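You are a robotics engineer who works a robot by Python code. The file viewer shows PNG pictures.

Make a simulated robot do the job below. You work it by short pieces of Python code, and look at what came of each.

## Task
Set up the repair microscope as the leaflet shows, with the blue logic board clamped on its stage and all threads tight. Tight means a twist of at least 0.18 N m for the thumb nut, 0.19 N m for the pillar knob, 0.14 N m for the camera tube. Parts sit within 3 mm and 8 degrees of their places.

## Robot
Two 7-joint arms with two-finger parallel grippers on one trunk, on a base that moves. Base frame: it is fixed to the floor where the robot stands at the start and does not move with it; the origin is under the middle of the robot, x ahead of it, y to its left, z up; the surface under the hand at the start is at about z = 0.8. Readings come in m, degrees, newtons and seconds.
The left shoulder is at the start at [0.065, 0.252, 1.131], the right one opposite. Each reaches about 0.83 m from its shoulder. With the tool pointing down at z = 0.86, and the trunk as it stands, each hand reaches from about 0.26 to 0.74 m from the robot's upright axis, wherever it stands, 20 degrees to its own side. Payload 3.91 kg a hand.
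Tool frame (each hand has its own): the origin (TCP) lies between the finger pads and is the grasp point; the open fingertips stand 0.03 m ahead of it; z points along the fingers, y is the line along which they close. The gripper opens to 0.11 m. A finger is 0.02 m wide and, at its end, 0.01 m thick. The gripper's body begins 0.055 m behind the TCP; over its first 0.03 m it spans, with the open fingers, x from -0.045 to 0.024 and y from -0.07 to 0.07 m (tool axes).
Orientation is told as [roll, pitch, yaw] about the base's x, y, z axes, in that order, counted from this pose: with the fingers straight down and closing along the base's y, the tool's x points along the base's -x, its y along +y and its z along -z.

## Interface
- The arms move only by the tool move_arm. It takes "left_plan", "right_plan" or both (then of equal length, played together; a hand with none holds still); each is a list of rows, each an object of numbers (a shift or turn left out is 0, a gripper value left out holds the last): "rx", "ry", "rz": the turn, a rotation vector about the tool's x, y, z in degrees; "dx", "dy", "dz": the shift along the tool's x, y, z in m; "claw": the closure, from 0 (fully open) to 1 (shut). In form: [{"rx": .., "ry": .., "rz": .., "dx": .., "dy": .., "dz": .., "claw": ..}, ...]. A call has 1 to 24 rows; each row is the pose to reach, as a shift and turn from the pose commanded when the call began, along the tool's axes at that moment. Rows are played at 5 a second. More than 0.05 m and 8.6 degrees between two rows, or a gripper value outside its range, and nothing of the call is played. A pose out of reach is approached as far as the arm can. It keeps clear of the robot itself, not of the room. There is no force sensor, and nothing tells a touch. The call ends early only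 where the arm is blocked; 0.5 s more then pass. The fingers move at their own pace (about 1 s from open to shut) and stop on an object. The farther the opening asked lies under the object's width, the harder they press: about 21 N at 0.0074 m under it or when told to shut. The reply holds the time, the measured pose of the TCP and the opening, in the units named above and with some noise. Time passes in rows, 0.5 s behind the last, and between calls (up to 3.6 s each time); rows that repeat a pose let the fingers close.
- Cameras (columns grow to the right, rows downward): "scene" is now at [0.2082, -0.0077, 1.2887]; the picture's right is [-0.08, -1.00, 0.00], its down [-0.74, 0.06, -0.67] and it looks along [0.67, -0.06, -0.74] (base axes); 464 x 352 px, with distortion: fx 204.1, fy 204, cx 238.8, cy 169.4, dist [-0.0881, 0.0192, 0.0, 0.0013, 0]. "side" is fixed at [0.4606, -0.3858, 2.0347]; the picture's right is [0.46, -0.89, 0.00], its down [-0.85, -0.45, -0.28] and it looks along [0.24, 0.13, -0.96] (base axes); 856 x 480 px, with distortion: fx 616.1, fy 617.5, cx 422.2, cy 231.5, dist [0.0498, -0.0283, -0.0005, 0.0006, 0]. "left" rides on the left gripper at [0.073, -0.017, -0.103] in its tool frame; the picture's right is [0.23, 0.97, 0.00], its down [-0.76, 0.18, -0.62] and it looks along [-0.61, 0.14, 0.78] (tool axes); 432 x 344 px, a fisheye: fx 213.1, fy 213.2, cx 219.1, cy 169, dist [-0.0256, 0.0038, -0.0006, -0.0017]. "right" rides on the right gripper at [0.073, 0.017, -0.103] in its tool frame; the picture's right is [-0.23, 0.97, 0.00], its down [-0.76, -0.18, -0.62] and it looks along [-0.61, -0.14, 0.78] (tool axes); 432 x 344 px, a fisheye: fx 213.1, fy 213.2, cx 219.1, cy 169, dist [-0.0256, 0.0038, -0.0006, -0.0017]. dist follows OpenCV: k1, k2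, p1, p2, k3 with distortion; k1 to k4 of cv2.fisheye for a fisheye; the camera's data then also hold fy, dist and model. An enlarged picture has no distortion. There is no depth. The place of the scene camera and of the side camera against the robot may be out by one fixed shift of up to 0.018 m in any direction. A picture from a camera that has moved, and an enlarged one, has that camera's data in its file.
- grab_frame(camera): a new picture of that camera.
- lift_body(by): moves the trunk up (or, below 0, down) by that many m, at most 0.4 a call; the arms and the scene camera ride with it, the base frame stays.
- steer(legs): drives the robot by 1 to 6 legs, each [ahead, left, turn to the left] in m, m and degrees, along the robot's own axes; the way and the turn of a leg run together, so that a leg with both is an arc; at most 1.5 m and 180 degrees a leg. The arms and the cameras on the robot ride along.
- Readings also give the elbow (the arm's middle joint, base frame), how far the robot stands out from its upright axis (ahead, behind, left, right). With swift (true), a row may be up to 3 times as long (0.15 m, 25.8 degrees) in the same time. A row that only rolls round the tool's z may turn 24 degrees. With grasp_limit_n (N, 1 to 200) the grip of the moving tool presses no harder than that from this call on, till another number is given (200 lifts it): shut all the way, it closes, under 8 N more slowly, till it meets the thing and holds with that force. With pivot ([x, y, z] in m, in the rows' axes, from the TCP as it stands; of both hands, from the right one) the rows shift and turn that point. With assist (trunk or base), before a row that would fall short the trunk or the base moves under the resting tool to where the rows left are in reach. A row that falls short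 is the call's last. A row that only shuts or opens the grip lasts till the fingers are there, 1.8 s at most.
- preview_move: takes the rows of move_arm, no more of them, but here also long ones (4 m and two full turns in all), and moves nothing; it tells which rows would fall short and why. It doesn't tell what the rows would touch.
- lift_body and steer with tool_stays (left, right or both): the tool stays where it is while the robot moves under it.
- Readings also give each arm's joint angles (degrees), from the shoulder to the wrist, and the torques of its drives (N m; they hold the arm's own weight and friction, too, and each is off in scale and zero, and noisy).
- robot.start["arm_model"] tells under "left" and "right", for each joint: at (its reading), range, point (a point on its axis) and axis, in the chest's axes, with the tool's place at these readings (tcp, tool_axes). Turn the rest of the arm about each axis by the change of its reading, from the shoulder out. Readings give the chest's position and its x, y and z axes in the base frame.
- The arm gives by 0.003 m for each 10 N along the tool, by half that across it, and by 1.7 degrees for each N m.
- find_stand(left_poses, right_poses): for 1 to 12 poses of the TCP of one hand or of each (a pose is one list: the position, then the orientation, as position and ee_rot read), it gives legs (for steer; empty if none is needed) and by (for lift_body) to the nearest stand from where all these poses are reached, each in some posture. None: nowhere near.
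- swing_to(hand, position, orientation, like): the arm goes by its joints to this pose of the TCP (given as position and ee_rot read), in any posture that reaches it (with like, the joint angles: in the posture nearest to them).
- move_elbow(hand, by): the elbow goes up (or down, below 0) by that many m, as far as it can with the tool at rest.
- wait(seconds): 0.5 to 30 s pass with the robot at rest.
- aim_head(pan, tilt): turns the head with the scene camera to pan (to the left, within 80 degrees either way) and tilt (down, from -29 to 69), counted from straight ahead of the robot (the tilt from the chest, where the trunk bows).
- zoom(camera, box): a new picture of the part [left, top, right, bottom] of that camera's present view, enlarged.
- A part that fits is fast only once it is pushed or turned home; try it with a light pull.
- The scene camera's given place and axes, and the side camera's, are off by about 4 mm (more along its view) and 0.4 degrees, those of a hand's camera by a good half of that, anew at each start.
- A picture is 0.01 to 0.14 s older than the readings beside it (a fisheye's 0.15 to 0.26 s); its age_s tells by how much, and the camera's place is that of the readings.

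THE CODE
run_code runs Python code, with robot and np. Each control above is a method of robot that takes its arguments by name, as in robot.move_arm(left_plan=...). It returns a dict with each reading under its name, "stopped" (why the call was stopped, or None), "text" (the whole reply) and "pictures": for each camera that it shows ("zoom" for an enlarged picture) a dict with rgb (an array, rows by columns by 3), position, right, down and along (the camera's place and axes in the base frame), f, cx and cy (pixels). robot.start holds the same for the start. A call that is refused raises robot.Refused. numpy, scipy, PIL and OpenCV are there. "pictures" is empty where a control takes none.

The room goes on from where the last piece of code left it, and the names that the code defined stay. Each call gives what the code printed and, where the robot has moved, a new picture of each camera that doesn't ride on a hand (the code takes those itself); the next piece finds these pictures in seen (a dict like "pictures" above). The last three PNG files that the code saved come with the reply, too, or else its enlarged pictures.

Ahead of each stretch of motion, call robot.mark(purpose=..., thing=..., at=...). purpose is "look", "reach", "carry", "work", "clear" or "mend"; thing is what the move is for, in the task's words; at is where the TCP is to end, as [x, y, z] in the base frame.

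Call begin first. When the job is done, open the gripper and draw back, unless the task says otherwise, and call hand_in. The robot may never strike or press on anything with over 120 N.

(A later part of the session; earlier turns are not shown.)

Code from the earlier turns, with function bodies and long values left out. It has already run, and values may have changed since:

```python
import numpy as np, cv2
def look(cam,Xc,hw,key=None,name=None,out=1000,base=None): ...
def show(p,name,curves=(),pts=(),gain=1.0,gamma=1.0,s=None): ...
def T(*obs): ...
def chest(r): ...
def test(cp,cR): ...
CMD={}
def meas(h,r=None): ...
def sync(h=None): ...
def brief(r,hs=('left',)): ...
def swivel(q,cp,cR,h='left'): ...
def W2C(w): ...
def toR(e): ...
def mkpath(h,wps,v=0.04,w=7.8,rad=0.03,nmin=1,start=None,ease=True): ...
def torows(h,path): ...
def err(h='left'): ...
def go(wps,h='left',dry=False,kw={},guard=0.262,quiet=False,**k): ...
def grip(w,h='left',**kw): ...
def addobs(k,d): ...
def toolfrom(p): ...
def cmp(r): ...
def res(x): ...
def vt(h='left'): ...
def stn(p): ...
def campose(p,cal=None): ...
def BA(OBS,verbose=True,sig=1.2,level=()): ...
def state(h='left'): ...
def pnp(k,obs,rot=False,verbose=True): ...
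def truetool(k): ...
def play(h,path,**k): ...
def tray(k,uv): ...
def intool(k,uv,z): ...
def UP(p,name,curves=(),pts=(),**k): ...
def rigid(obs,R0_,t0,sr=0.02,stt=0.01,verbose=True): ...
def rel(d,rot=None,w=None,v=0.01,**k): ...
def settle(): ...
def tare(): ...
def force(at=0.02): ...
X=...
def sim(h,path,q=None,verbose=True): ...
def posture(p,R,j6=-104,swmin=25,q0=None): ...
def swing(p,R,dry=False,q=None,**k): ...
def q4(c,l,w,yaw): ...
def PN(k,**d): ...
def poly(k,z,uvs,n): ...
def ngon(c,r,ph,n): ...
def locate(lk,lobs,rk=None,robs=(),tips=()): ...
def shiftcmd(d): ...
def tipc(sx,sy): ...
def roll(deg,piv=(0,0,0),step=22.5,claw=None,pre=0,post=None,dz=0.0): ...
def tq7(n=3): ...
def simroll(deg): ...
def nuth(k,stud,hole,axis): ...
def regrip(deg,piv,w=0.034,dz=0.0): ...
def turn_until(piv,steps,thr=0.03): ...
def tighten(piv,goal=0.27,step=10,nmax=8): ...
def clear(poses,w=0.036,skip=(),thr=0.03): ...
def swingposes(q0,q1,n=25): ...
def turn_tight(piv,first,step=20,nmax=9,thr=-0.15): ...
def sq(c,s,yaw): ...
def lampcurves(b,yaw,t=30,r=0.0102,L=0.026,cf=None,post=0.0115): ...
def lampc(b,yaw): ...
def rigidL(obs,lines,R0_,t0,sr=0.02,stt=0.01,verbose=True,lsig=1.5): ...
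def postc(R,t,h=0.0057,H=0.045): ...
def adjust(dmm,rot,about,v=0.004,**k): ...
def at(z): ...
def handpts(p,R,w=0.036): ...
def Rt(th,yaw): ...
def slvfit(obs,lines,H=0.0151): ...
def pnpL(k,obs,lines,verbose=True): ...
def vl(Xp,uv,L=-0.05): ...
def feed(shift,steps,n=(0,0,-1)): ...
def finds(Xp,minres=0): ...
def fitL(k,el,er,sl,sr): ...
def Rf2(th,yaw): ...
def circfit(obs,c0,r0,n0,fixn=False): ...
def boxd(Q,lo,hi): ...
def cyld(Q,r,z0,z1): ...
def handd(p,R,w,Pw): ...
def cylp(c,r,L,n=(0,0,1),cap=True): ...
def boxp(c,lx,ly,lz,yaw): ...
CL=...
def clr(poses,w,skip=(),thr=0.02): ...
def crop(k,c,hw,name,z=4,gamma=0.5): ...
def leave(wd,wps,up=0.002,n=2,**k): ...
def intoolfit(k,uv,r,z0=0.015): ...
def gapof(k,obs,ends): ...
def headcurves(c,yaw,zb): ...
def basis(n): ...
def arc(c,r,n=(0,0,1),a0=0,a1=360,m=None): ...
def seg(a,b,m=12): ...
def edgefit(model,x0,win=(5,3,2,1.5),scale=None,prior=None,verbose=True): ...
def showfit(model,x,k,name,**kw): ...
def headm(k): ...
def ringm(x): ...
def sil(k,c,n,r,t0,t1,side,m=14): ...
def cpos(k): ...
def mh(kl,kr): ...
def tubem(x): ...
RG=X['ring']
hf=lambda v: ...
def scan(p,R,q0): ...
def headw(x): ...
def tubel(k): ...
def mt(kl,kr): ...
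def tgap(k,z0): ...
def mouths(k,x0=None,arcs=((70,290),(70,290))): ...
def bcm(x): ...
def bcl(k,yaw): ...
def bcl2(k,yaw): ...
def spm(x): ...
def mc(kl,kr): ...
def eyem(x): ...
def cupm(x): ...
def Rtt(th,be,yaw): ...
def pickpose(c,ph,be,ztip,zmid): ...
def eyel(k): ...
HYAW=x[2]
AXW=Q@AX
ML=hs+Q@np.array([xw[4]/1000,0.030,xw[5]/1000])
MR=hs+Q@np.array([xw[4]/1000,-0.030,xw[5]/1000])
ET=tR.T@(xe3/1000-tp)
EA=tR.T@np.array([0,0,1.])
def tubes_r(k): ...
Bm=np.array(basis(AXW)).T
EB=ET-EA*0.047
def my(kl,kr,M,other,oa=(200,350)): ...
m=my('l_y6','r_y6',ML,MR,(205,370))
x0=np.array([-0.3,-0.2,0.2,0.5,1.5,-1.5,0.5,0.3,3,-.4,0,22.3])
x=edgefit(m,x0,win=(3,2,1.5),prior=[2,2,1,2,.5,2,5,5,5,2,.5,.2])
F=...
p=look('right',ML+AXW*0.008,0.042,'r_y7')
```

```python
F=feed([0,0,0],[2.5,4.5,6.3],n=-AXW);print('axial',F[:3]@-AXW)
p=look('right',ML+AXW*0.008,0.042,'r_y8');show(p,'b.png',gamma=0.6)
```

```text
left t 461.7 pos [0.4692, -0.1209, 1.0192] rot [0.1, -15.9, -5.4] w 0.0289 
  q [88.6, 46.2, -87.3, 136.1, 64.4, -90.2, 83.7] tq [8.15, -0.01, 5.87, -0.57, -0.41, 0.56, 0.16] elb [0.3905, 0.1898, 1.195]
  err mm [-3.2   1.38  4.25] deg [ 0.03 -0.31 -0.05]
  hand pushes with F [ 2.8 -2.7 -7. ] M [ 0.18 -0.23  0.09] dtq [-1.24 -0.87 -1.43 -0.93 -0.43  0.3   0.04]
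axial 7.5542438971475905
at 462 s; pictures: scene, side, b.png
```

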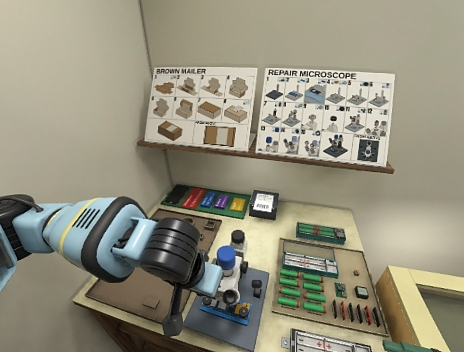

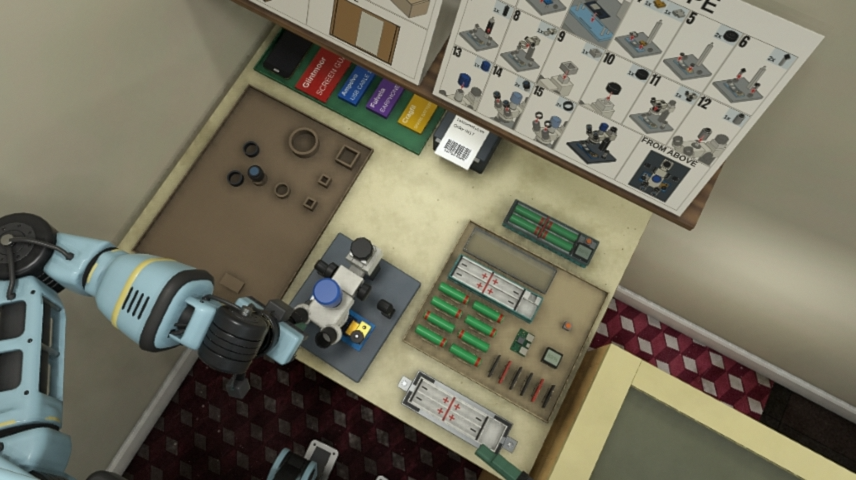

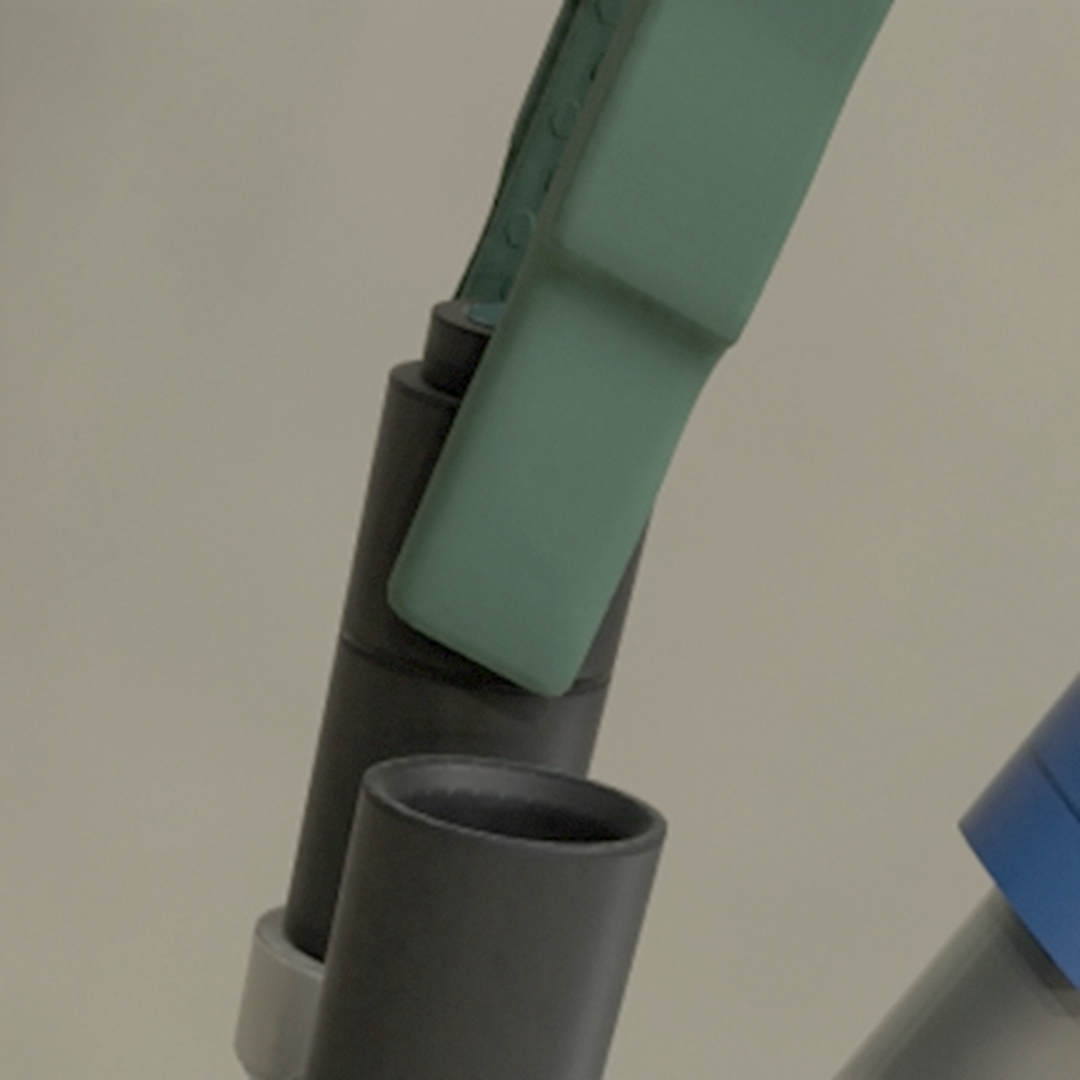

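```python
robot.mark(purpose='work',thing='eyepiece',at=CMD['left'][0].tolist())
F=feed([0,0,0],[-3,-6],n=-AXW);print('axial',F[:3]@-AXW)
p=look('right',ML+AXW*0.008,0.042,'r_y9');show(p,'b.png',gamma=0.6)
```

```text
left t 462.6 pos [0.4692, -0.1206, 1.0205] rot [0.2, -15.6, -5.5] w 0.0289 
  q [88.8, 46.3, -87.0, 136.3, 65.0, -90.5, 83.7] tq [10.22, 1.15, 7.9, 0.76, -0.28, 0.3, 0.14] elb [0.3867, 0.1902, 1.1999]
  err mm [-0.22  1.4   0.36] deg [ 0.15 -0.02 -0.12]
  hand pushes with F [-0.4  0.4  2.1] M [-0.09 -0.24 -0.  ] dtq [ 0.83  0.29  0.6   0.4  -0.3   0.04  0.02]
axial -2.046381324704715
at 463 s; pictures: scene, side, b.png
```

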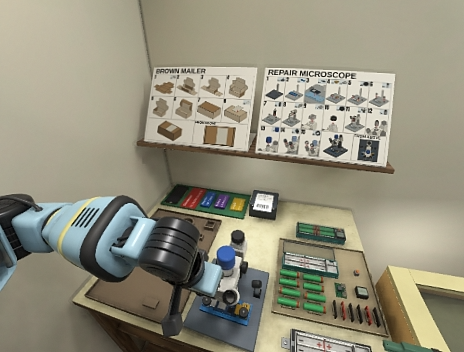

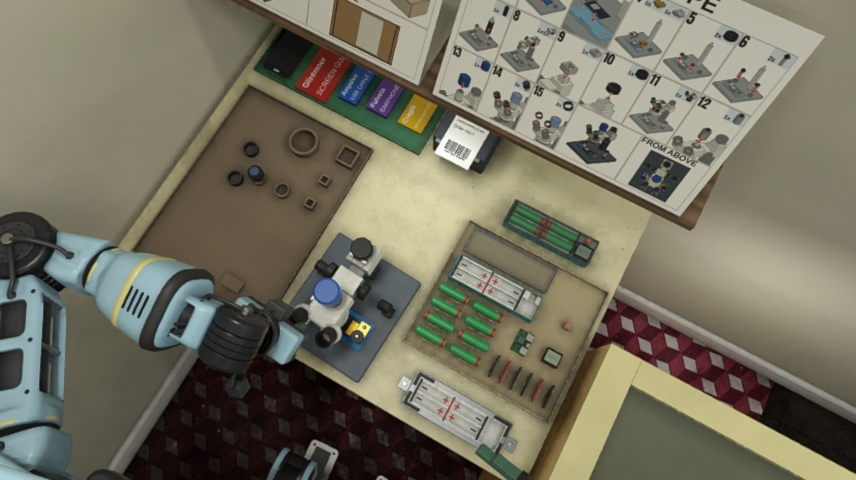

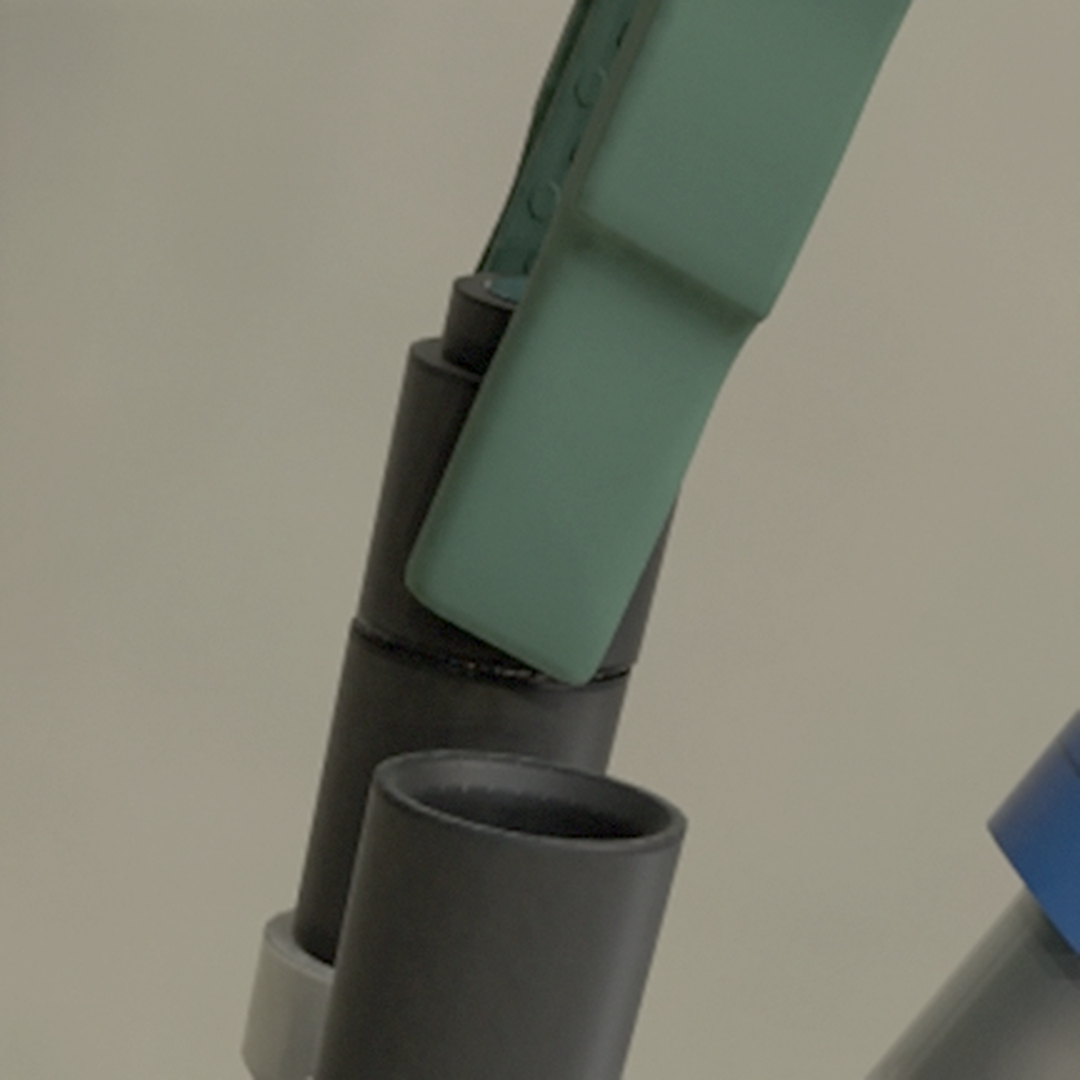

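```python
robot.mark(purpose='carry',thing='eyepiece',at=(CMD['left'][0]-AXW*0.005).tolist())
F=feed([0,0,0],[2.5,5],n=-AXW);print('axial',F[:3]@-AXW)
CL['eyeR']=cylp(ML+AXW*0.025,0.015,0.025,AXW)
p0,R0_=CMD['left']
ge,RE=pickpose(X['eyeL'],15,25,0.8275,0.835)
pathE=leave(0.043,[(p0+[-0.008,0,0.02],R0_,0.043),(p0+[-0.008,0.003,0.046],Rtt(15,0,-8),0.043),(np.array([0.56,-0.01,1.05]),Rtt(14,12,-65),0.044),(np.array([0.68,0.115,0.95]),Rtt(15,25,-138),0.044),(ge+[0,0,0.033],RE,0.044,0.02)],up=0.0015,rad=0.015)
o=sim('left',pathE);print(len(pathE))
print([np.round(a,3).tolist() for a,b,c in pathE[:9]])
for i in range(2,9): clr([pathE[i][:2]],0.043,thr=0.02)
clr([(a,b) for a,b,c in pathE[9:]],0.044,thr=0.03);clr([(ge,RE),(ge+[0,0,0.015],RE)],0.040,thr=0.03)
sim('left',mkpath('left',[(ge,RE)],start=(ge+[0,0,0.035],RE),v=0.02),q=o[0]);
```

```text
left t 463.2 pos [0.4688, -0.1203, 1.0192] rot [0.2, -15.7, -5.5] w 0.0289 
  q [88.5, 46.3, -87.2, 136.2, 64.4, -90.2, 83.6] tq [8.17, 1.46, 6.0, -0.46, -0.3, 0.38, 0.07] elb [0.386, 0.1918, 1.1956]
  err mm [-3.1   1.93  3.39] deg [ 0.14 -0.12 -0.12]
  hand pushes with F [ 2.4  0.1 -6. ] M [-0.13 -0.16 -0.08] dtq [-1.22  0.6  -1.3  -0.82 -0.32  0.12 -0.05]
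axial 6.33857301074403
sim left rows 25 err 0.0000 elbow ymax 0.237 zmin 1.185 end [0.381 0.193 1.185] q [  87.   47.  -99.   67.   76.  -59. -128.] j6 -94..-59 j7 -128..85 j2min 46
25
[[0.472, -0.122, 1.017], [0.472, -0.122, 1.017], [0.465, -0.122, 1.035], [0.469, -0.113, 1.061], [0.481, -0.1, 1.06], [0.494, -0.085, 1.058], [0.507, -0.071, 1.057], [0.519, -0.056, 1.055], [0.532, -0.042, 1.053]]
clr {'head': (19.0, 'finger', 0), 'eyeR': (5.3, 'finger', 0)}
clr {'eyeR': (16.1, 'finger', 0)}
clr {'eyeR': (11.1, 'finger', 0)}
clr {'eyeR': (8.8, 'finger', 0)}
clr {}
clr {}
clr {}
clr {'eyeL': (12.5, 'finger', 15)}
clr {'eyeL': (5.0, 'finger', 0), 'cup2': (10.6, 'finger', 0), 'floor': (23.9, 'finger', 0)}
sim left rows 3 err 0.0000 elbow ymax 0.191 zmin 1.169 end [0.385 0.183 1.169] q [  84.   44. -100.   63.   76.  -55. -129.] j6 -58..-55 j7 -129..-128 j2min 44
at 463 s; pictures: scene, side
```

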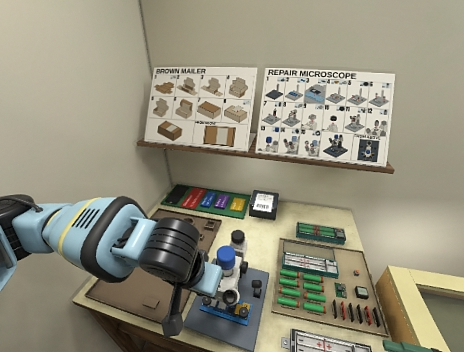

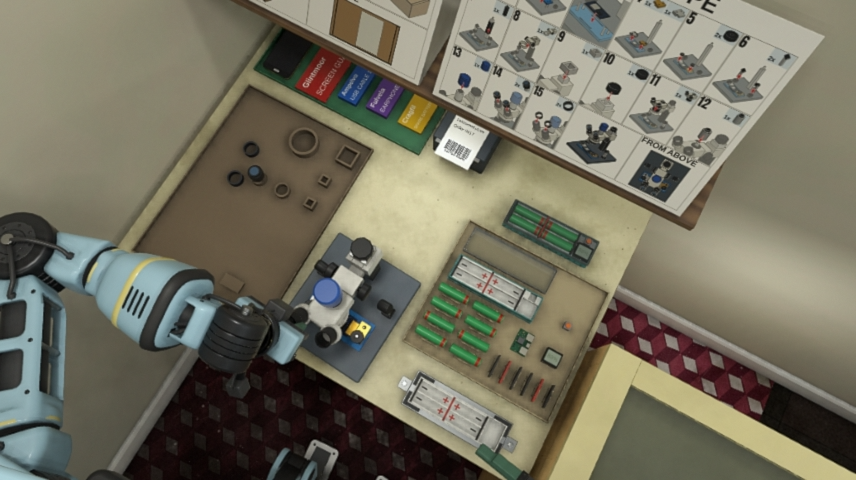

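```python
pathE=leave(0.043,[(p0+[-0.008,0,0.02],R0_,0.043,0.025),(p0+[-0.010,0.0,0.055],Rtt(15,0,-7),0.043,0.025),(np.array([0.56,-0.01,1.055]),Rtt(14,12,-65),0.044),(np.array([0.68,0.115,0.95]),Rtt(15,25,-138),0.044),(ge+[0,0,0.033],RE,0.044,0.02)],up=0.0015,rad=0.012)
o=sim('left',pathE);print([np.round(a,3).tolist() for a,b,c in pathE[:9]])
robot.mark(purpose='reach',thing='eyepiece',at=ge.tolist())
r=play('left',pathE);settle();state()
p=look('left',X['eyeL'],0.04,'l_z1')
xe2=edgefit(eyel('l_z1'),X['eyeL']*1000,win=(12,8,5,3,2),prior=[3,3,0.5]);showfit(eyel('l_z1'),xe2,'l_z1','b.png',gamma=0.7)
p=look('side',RG+[-0.025,0,0.05],0.062,'sd_z1');show(p,'a.png',gamma=0.7,curves=[arc(MR,0.0149,AXW),arc(ML+AXW*0.0248,0.00894,AXW)])
```

```text
sim left rows 26 err 0.0000 elbow ymax 0.238 zmin 1.184 end [0.38  0.193 1.184] q [  87.   47.  -99.   67.   76.  -59. -128.] j6 -95..-59 j7 -128..84 j2min 46
[[0.472, -0.122, 1.017], [0.472, -0.122, 1.017], [0.467, -0.122, 1.029], [0.463, -0.122, 1.052], [0.467, -0.117, 1.069], [0.479, -0.102, 1.068], [0.492, -0.088, 1.066], [0.505, -0.073, 1.064], [0.517, -0.059, 1.062]]
left t 469.3 pos [0.7039, 0.1414, 0.8902] rot [-0.2, 14.8, -155.0] w 0.0437 
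  q [86.5, 46.7, -98.6, 66.4, 76.2, -59.4, -128.9] tq [15.27, 2.28, 7.13, -0.21, 0.04, 0.42, 0.15] elb [0.3788, 0.1928, 1.1842]
  err mm [1.42 3.03 0.72] deg [0.09 0.26 0.05]
cam-cmd [0.6 3.9 0.7] [0.2  0.13 0.17] read-cmd [1.3 2.9 1.1]
fit [707.57 141.86 847.07] rms 0.35 used ['51/51', '24/24']
at 470 s; pictures: scene, side, b.png, a.png
```

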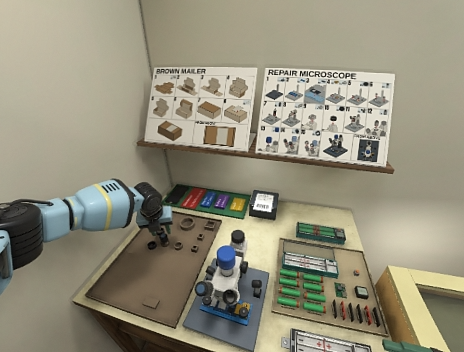

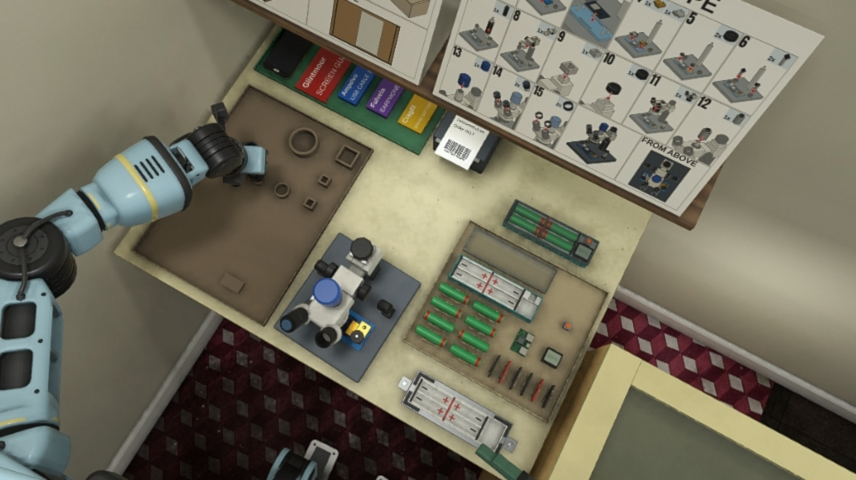

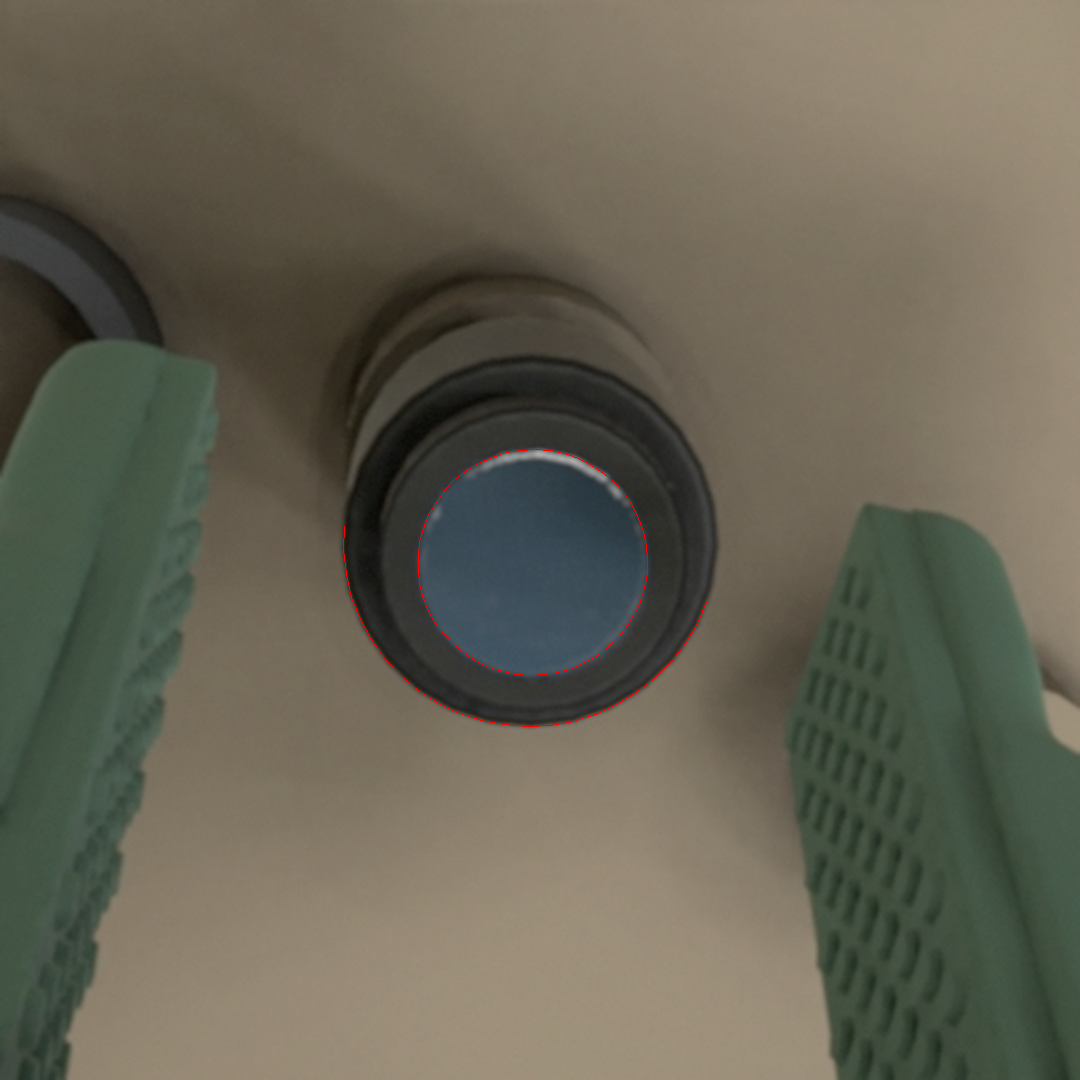

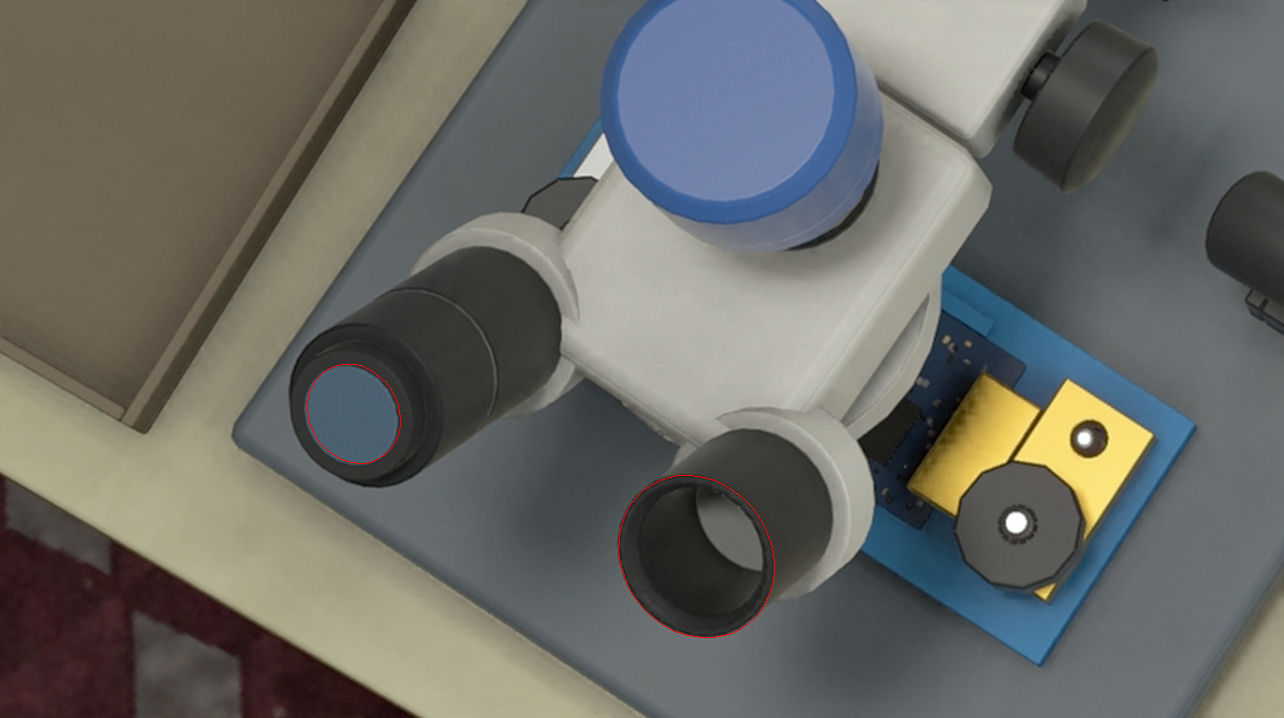

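```python
ge=ge+[-0.0005,-0.0026,-0.0003]
robot.mark(purpose='reach',thing='eyepiece',at=ge.tolist())
r=go([(ge+[0,0,0.018],RE,0.042),(ge,RE,0.039,0.01)],v=0.015)
r=grip(0);settle();state()
p=look('left',X['eyeL']-[0,0,0.01],0.035,'l_z2')
xe3=edgefit(eyel('l_z2'),X['eyeL']*1000,win=(12,9,6,3,2),prior=[3,3,0.7]);showfit(eyel('l_z2'),xe3,'l_z2','a.png',gamma=0.7)
tp,tR=truetool('l_z2');ET=tR.T@(xe3/1000-tp);EA=tR.T@np.array([0,0,1.]);print(ET,EA);EB=ET-EA*0.047
RP=Rt(15.3,HYAW)
tp=MR+AXW*0.005-RP@EB+Bm@np.array([0.0015,-0.0005,0])
pp_=mkpath('left',[(ge+[0,0,0.035],RE,None,0.016),(np.array([0.66,0.08,0.98]),Rtt(15,20,-120)),(np.array([0.53,-0.04,1.085]),Rtt(15,5,-55)),(tp+AXW*0.035+[0,0.03,0.008],Rtt(15,HYAW,HYAW-12)),(tp+AXW*0.02,RP,None,0.02),(tp,RP,None,0.01)],rad=0.012)
o=sim('left',pp_);print(len(pp_))
clr([(a,b) for a,b,c in pp_[4:]],0.03,thr=0.04)
cl=np.vstack([CL['head'],CL['eyeR'],CL['bluecam']])
print(np.round([np.linalg.norm(cl-(a+b@EB),axis=1).min() for a,b,c in pp_],3))
```

```text
left t 470.9 pos [0.7025, 0.138, 0.8575] rot [-0.2, 14.9, -154.9] w 0.0383 
  q [82.9, 44.4, -98.5, 62.8, 75.3, -56.0, -128.9] tq [14.46, 2.82, 7.0, -0.47, 0.07, 0.42, 0.14] elb [0.384, 0.1824, 1.1657]
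  err mm [0.52 2.23 1.32] deg [0.13 0.17 0.15]
left t 471.5 pos [0.7025, 0.138, 0.8575] rot [-0.2, 14.9, -154.9] w 0.0289 
  q [82.9, 44.4, -98.5, 62.9, 75.2, -56.0, -128.9] tq [14.85, 2.81, 6.79, -0.32, 0.11, 0.38, 0.14] elb [0.384, 0.1824, 1.1657]
  err mm [0.52 2.23 1.32] deg [0.13 0.17 0.15]
cam-cmd [0.5 2.9 0.7] [0.08 0.31 0.19] read-cmd [0.5 2.2 1.3]
fit [708.34 141.26 847.42] rms 0.39 used ['51/51', '23/24']
[0.0038 0.0001 0.0107] [ 0.2546 -0.0036 -0.967 ]
sim left rows 25 err 0.0000 elbow ymax 0.238 zmin 1.171 end [0.43  0.131 1.209] q [ 92.  34. -86. 135.  69. -96.  94.] j6 -97..-57 j7 -128..96 j2min 34
25
clr {'eyeR': (21.9, 'finger', 20), 'head': (29.9, 'finger', 20)}
[0.33  0.324 0.313 0.293 0.273 0.254 0.236 0.217 0.198 0.179 0.16  0.143 0.128 0.116 0.102 0.085 0.064 0.037 0.017 0.018 0.029 0.032 0.02  0.01  0.005]
at 472 s; pictures: scene, side, a.png
```

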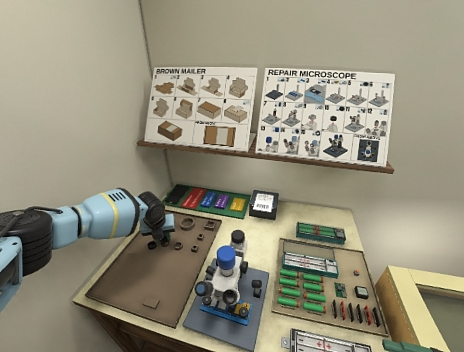

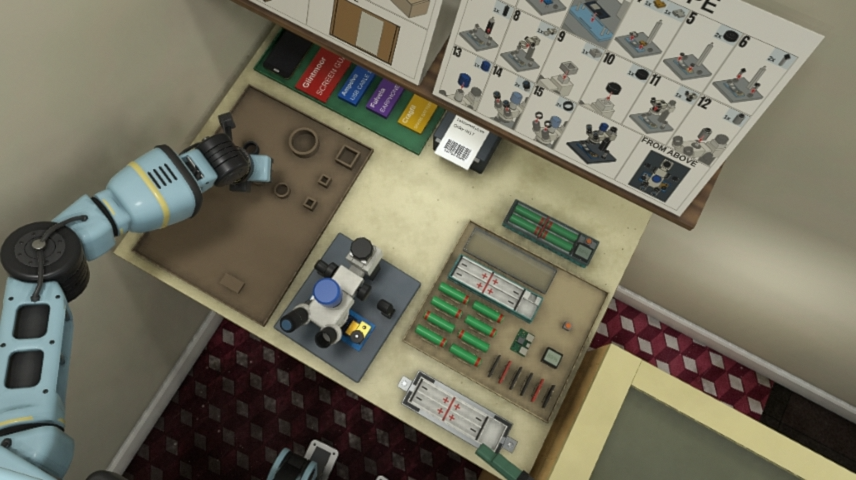

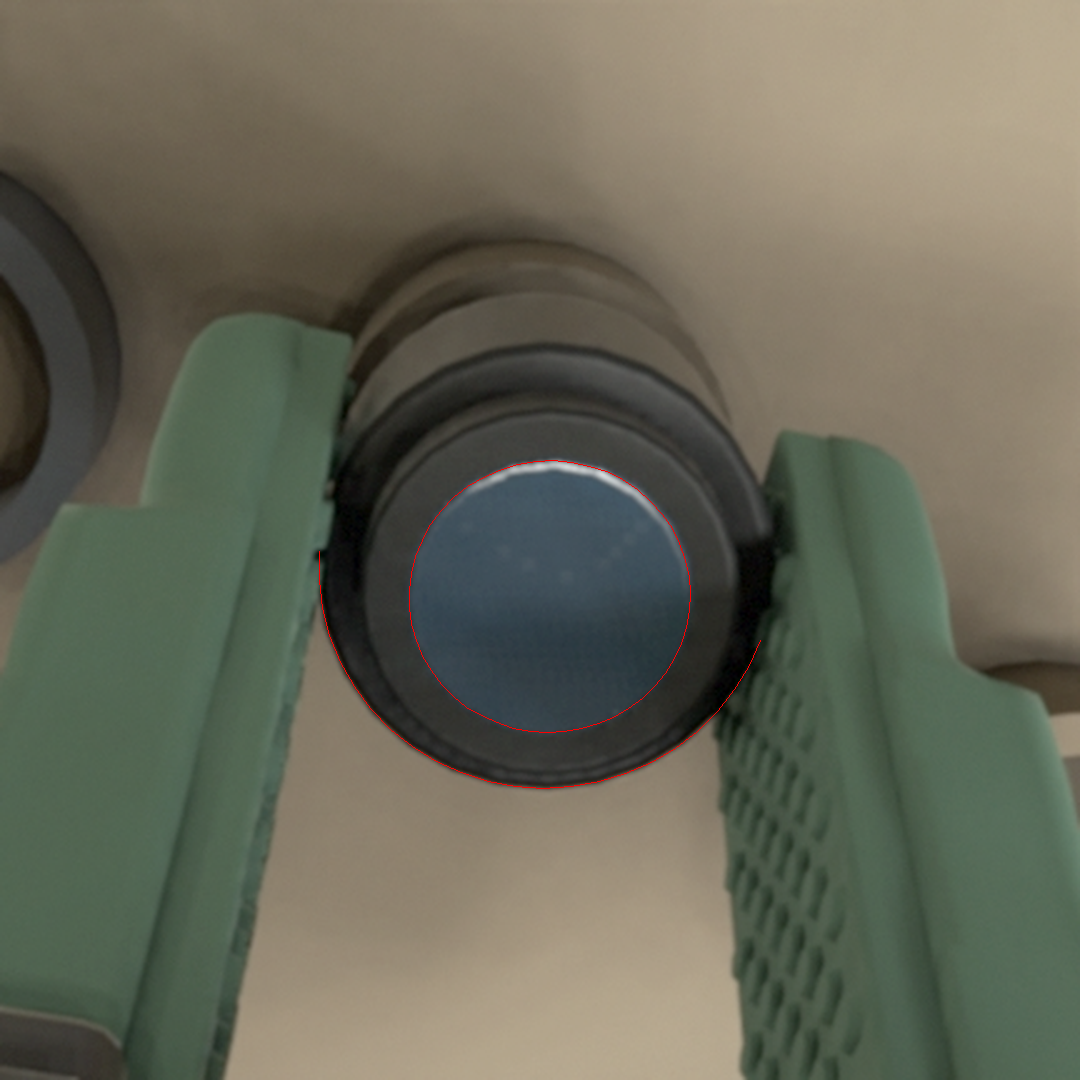

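```python
pp_=mkpath('left',[(ge+[0,0,0.035],RE,None,0.016),(np.array([0.66,0.08,0.98]),Rtt(15,20,-120)),(np.array([0.52,-0.04,1.097]),Rtt(15,5,-55)),(tp+AXW*0.035+[0,0.03,0.024],Rtt(15,HYAW,HYAW-12)),(tp+AXW*0.026,RP,None,0.022),(tp,RP,None,0.011)],rad=0.012)
o=sim('left',pp_);print(len(pp_))
clr([(a,b) for a,b,c in pp_[4:]],0.03,thr=0.04)
dd=np.array([np.linalg.norm(cl-(a+b@EB),axis=1).min() for a,b,c in pp_]);print(np.round(dd,3))
if o[1]<1e-3 and dd[:-3].min()>0.025:
    robot.mark(purpose='carry',thing='eyepiece',at=(tp-AXW*0.028).tolist())
    r=play('left',pp_);settle();state()
    p=look('left',MR+AXW*0.015+[0,0.014,0],0.055,'l_z3');p=look('right',MR+AXW*0.012,0.042,'r_z3')
    def my2(kl,kr):
        def m(x):
            M=MR
            dl=x[0:3]/1000;dr=x[3:6]/1000
            b=M+Bm@x[6:9]/1000;n=AXW+Bm@np.array([np.radians(x[9]),np.radians(x[10]),0]);n/=np.linalg.norm(n);LB=x[11]/1000
            return [(kr,sil(kr,M+dr,AXW,0.0148,-0.022,-0.012,-1,8),0),(kr,sil(kr,M+dr,AXW,0.0148,-0.02,-0.002,1,10),0),(kr,arc(M+dr,0.0148,AXW,a0=-10,a1=35),0),(kr,arc(M+dr-AXW*0.0265,0.0148,AXW,a0=200,a1=320),0),
               (kr,sil(kr,b+dr,n,0.0148,0.024,0.04,-1),0),(kr,sil(kr,b+dr,n,0.0148,0.024,0.033,1,8),0),(kr,arc(b+dr+n*LB,0.0148,n,a0=185,a1=220),0),(kr,arc(b+dr+n*LB,0.0148,n,a0=310,a1=340),0),
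               (kl,arc(M+dl,0.0148,AXW,a0=135,a1=215),0),(kl,arc(b+dl+n*0.047,0.00894,n),0),(kl,arc(b+dl+n*LB,0.0149,n,a0=135,a1=225),0),(kl,arc(b+dl+n*0.042,0.0148,n,a0=-45,a1=45),0),
               (kl,arc(ML+dl+AXW*0.0248,0.00894,AXW),0)]
        return m
    m=my2('l_z3','r_z3');x0=np.array([0,0,0,0.7,2,-1.5,0,0,6,0,0,22.3])
    showfit(m,x0,'l_z3','a.png',gamma=0.6);showfit(m,x0,'r_z3','b.png',gamma=0.6)
```

```text
sim left rows 26 err 0.0000 elbow ymax 0.240 zmin 1.171 end [0.431 0.131 1.214] q [ 93.  34. -88. 135.  70. -94.  95.] j6 -97..-57 j7 -128..96 j2min 34
26
clr {'eyeR': (21.9, 'finger', 21), 'head': (29.9, 'finger', 21)}
[0.33  0.324 0.314 0.294 0.275 0.256 0.239 0.22  0.2   0.181 0.163 0.146 0.132 0.121 0.106 0.091 0.072 0.049 0.032 0.03  0.039 0.038 0.032 0.021 0.01  0.005]
left t 478.0 pos [0.4526, -0.1805, 1.046] rot [-0.1, -15.3, -5.2] w 0.0289 
  q [94.3, 34.0, -88.5, 135.0, 70.0, -93.5, 94.8] tq [10.17, -0.04, 7.21, 0.72, -0.07, 0.28, 0.16] elb [0.4288, 0.1337, 1.2168]
  err mm [ 1.38 -0.19  1.02] deg [-0.1   0.01  0.12]
cam-cmd [-0.2  0.7 -1.1] [-0.12 -0.09  0.03] read-cmd [ 1.1 -0.2  0.8]
at 479 s; pictures: scene, side, a.png, b.png
```

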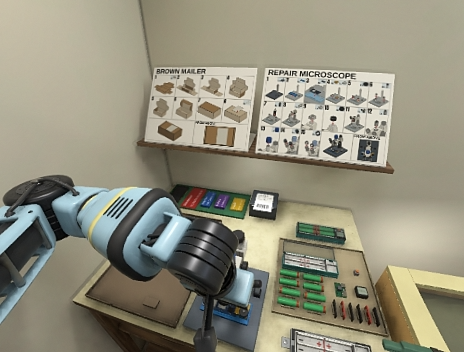

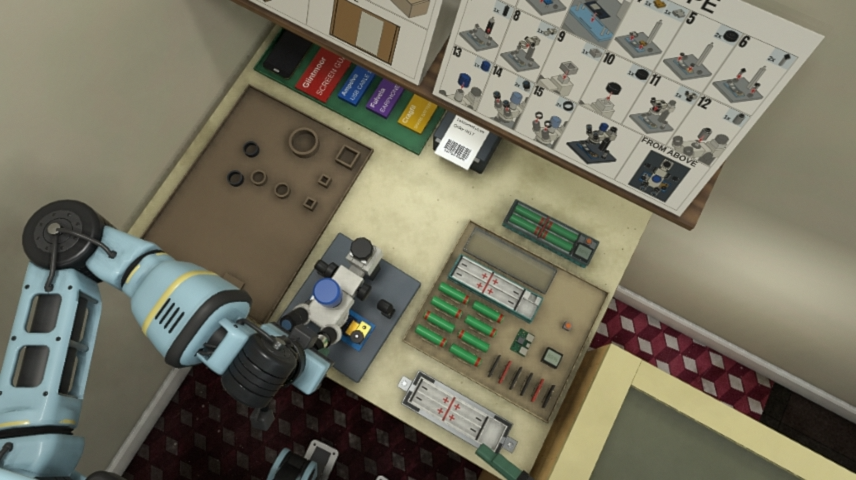

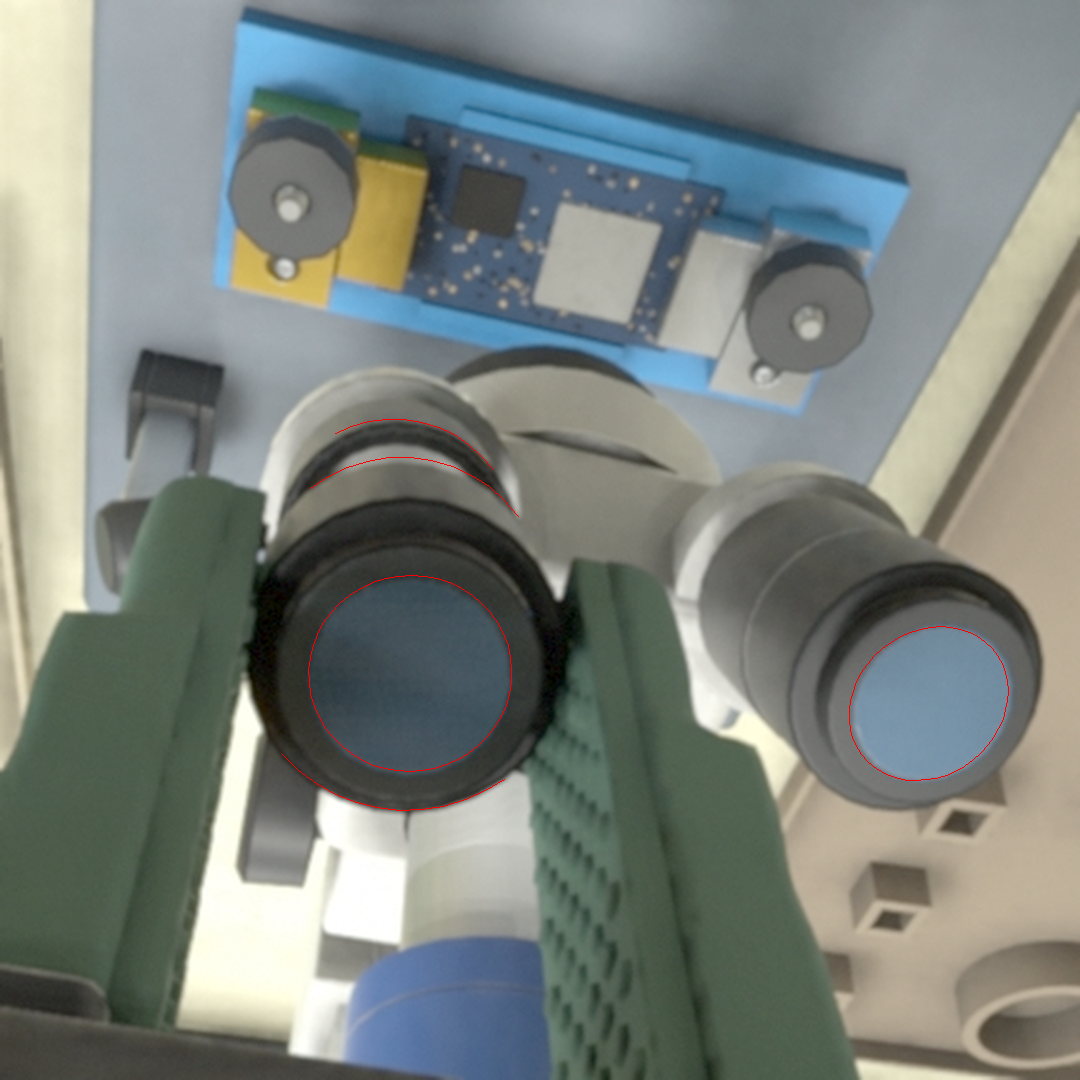

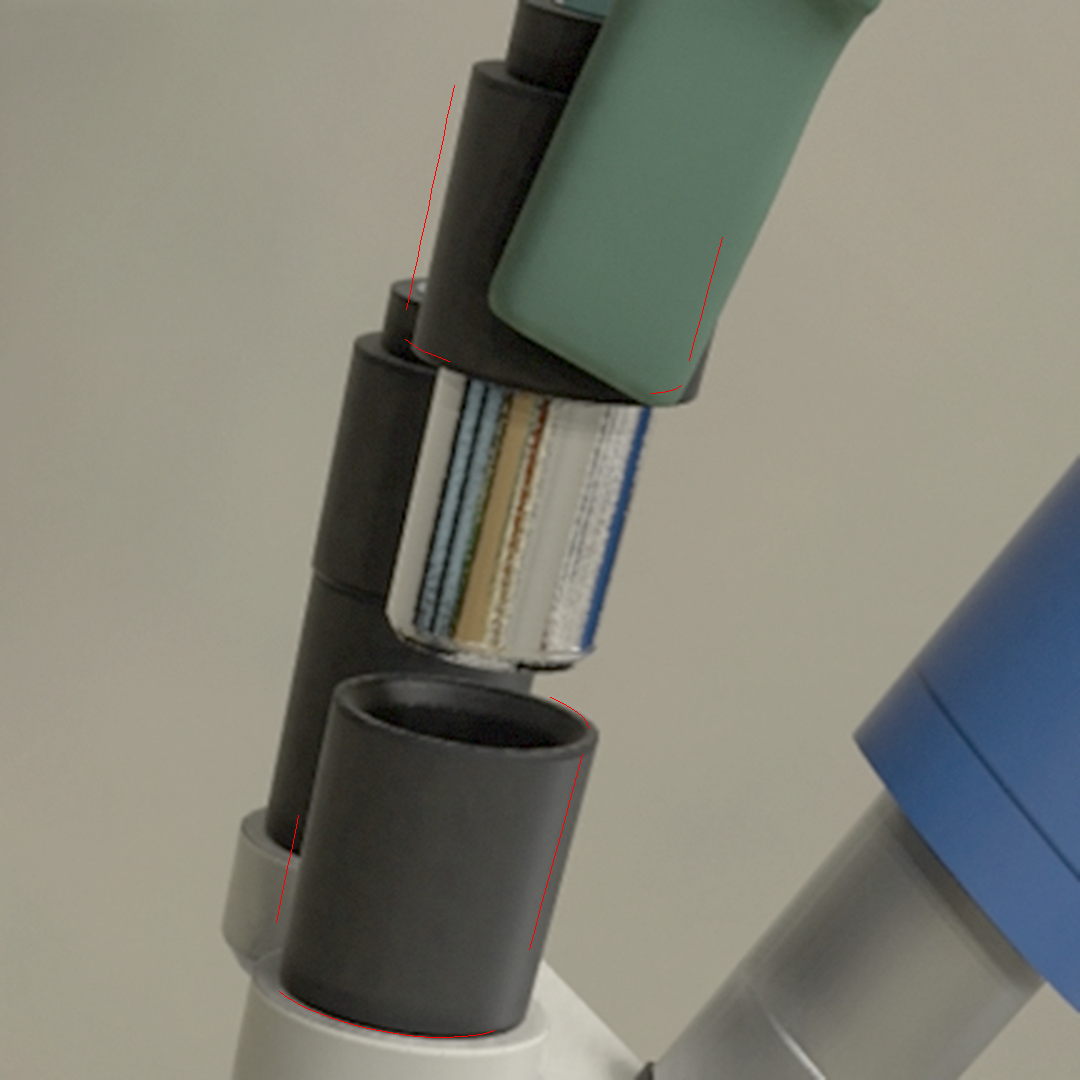

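```python
def my2(kl,kr):
    def m(x):
        M=MR
        dl=x[0:3]/1000;dr=x[3:6]/1000
        b=M+Bm@x[6:9]/1000;n=AXW+Bm@np.array([np.radians(x[9]),np.radians(x[10]),0]);n/=np.linalg.norm(n);LB=x[11]/1000
        return [(kr,sil(kr,M+dr,AXW,0.0148,-0.024,-0.017,-1,6),0),(kr,sil(kr,M+dr,AXW,0.0148,-0.02,-0.002,1,10),0),(kr,arc(M+dr,0.0148,AXW,a0=-10,a1=35),0),
           (kr,sil(kr,b+dr,n,0.0148,0.030,0.04,-1),0),(kr,sil(kr,b+dr,n,0.0148,0.0232,0.027,1,5),0),(kr,arc(b+dr+n*LB,0.0148,n,a0=205,a1=275),0),
           (kl,arc(M+dl,0.0148,AXW,a0=135,a1=215),0),(kl,arc(b+dl+n*0.047,0.00894,n),0),(kl,arc(b+dl+n*LB,0.0149,n,a0=135,a1=225),0),(kl,arc(b+dl+n*0.042,0.0148,n,a0=-45,a1=45),0),
           (kl,arc(ML+dl+AXW*0.0248,0.00894,AXW),0)]
    return m
m=my2('l_z3','r_z3');x0=np.array([0,0.2,0,1.9,2,-1.5,0.3,0,5.5,0,0,22.3])
x=edgefit(m,x0,win=(4,3,2,1.5),prior=[2,2,1,2,.5,2,5,5,5,2,.5,.2])
showfit(m,x,'l_z3','a.png',gamma=0.6);showfit(m,x,'r_z3','b.png',gamma=0.6)
```

```text
fit [ 0.61  0.72 -0.64  2.12  1.7  -1.35 -0.13 -0.95  6.66  0.29  0.1  21.54] rms 0.51 used ['6/6', '10/10', '6/6', '14/14', '5/5', '10/10', '10/11', '51/51', '7/12', '12/12', '51/51']
at 479 s; pictures: a.png, b.png
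```

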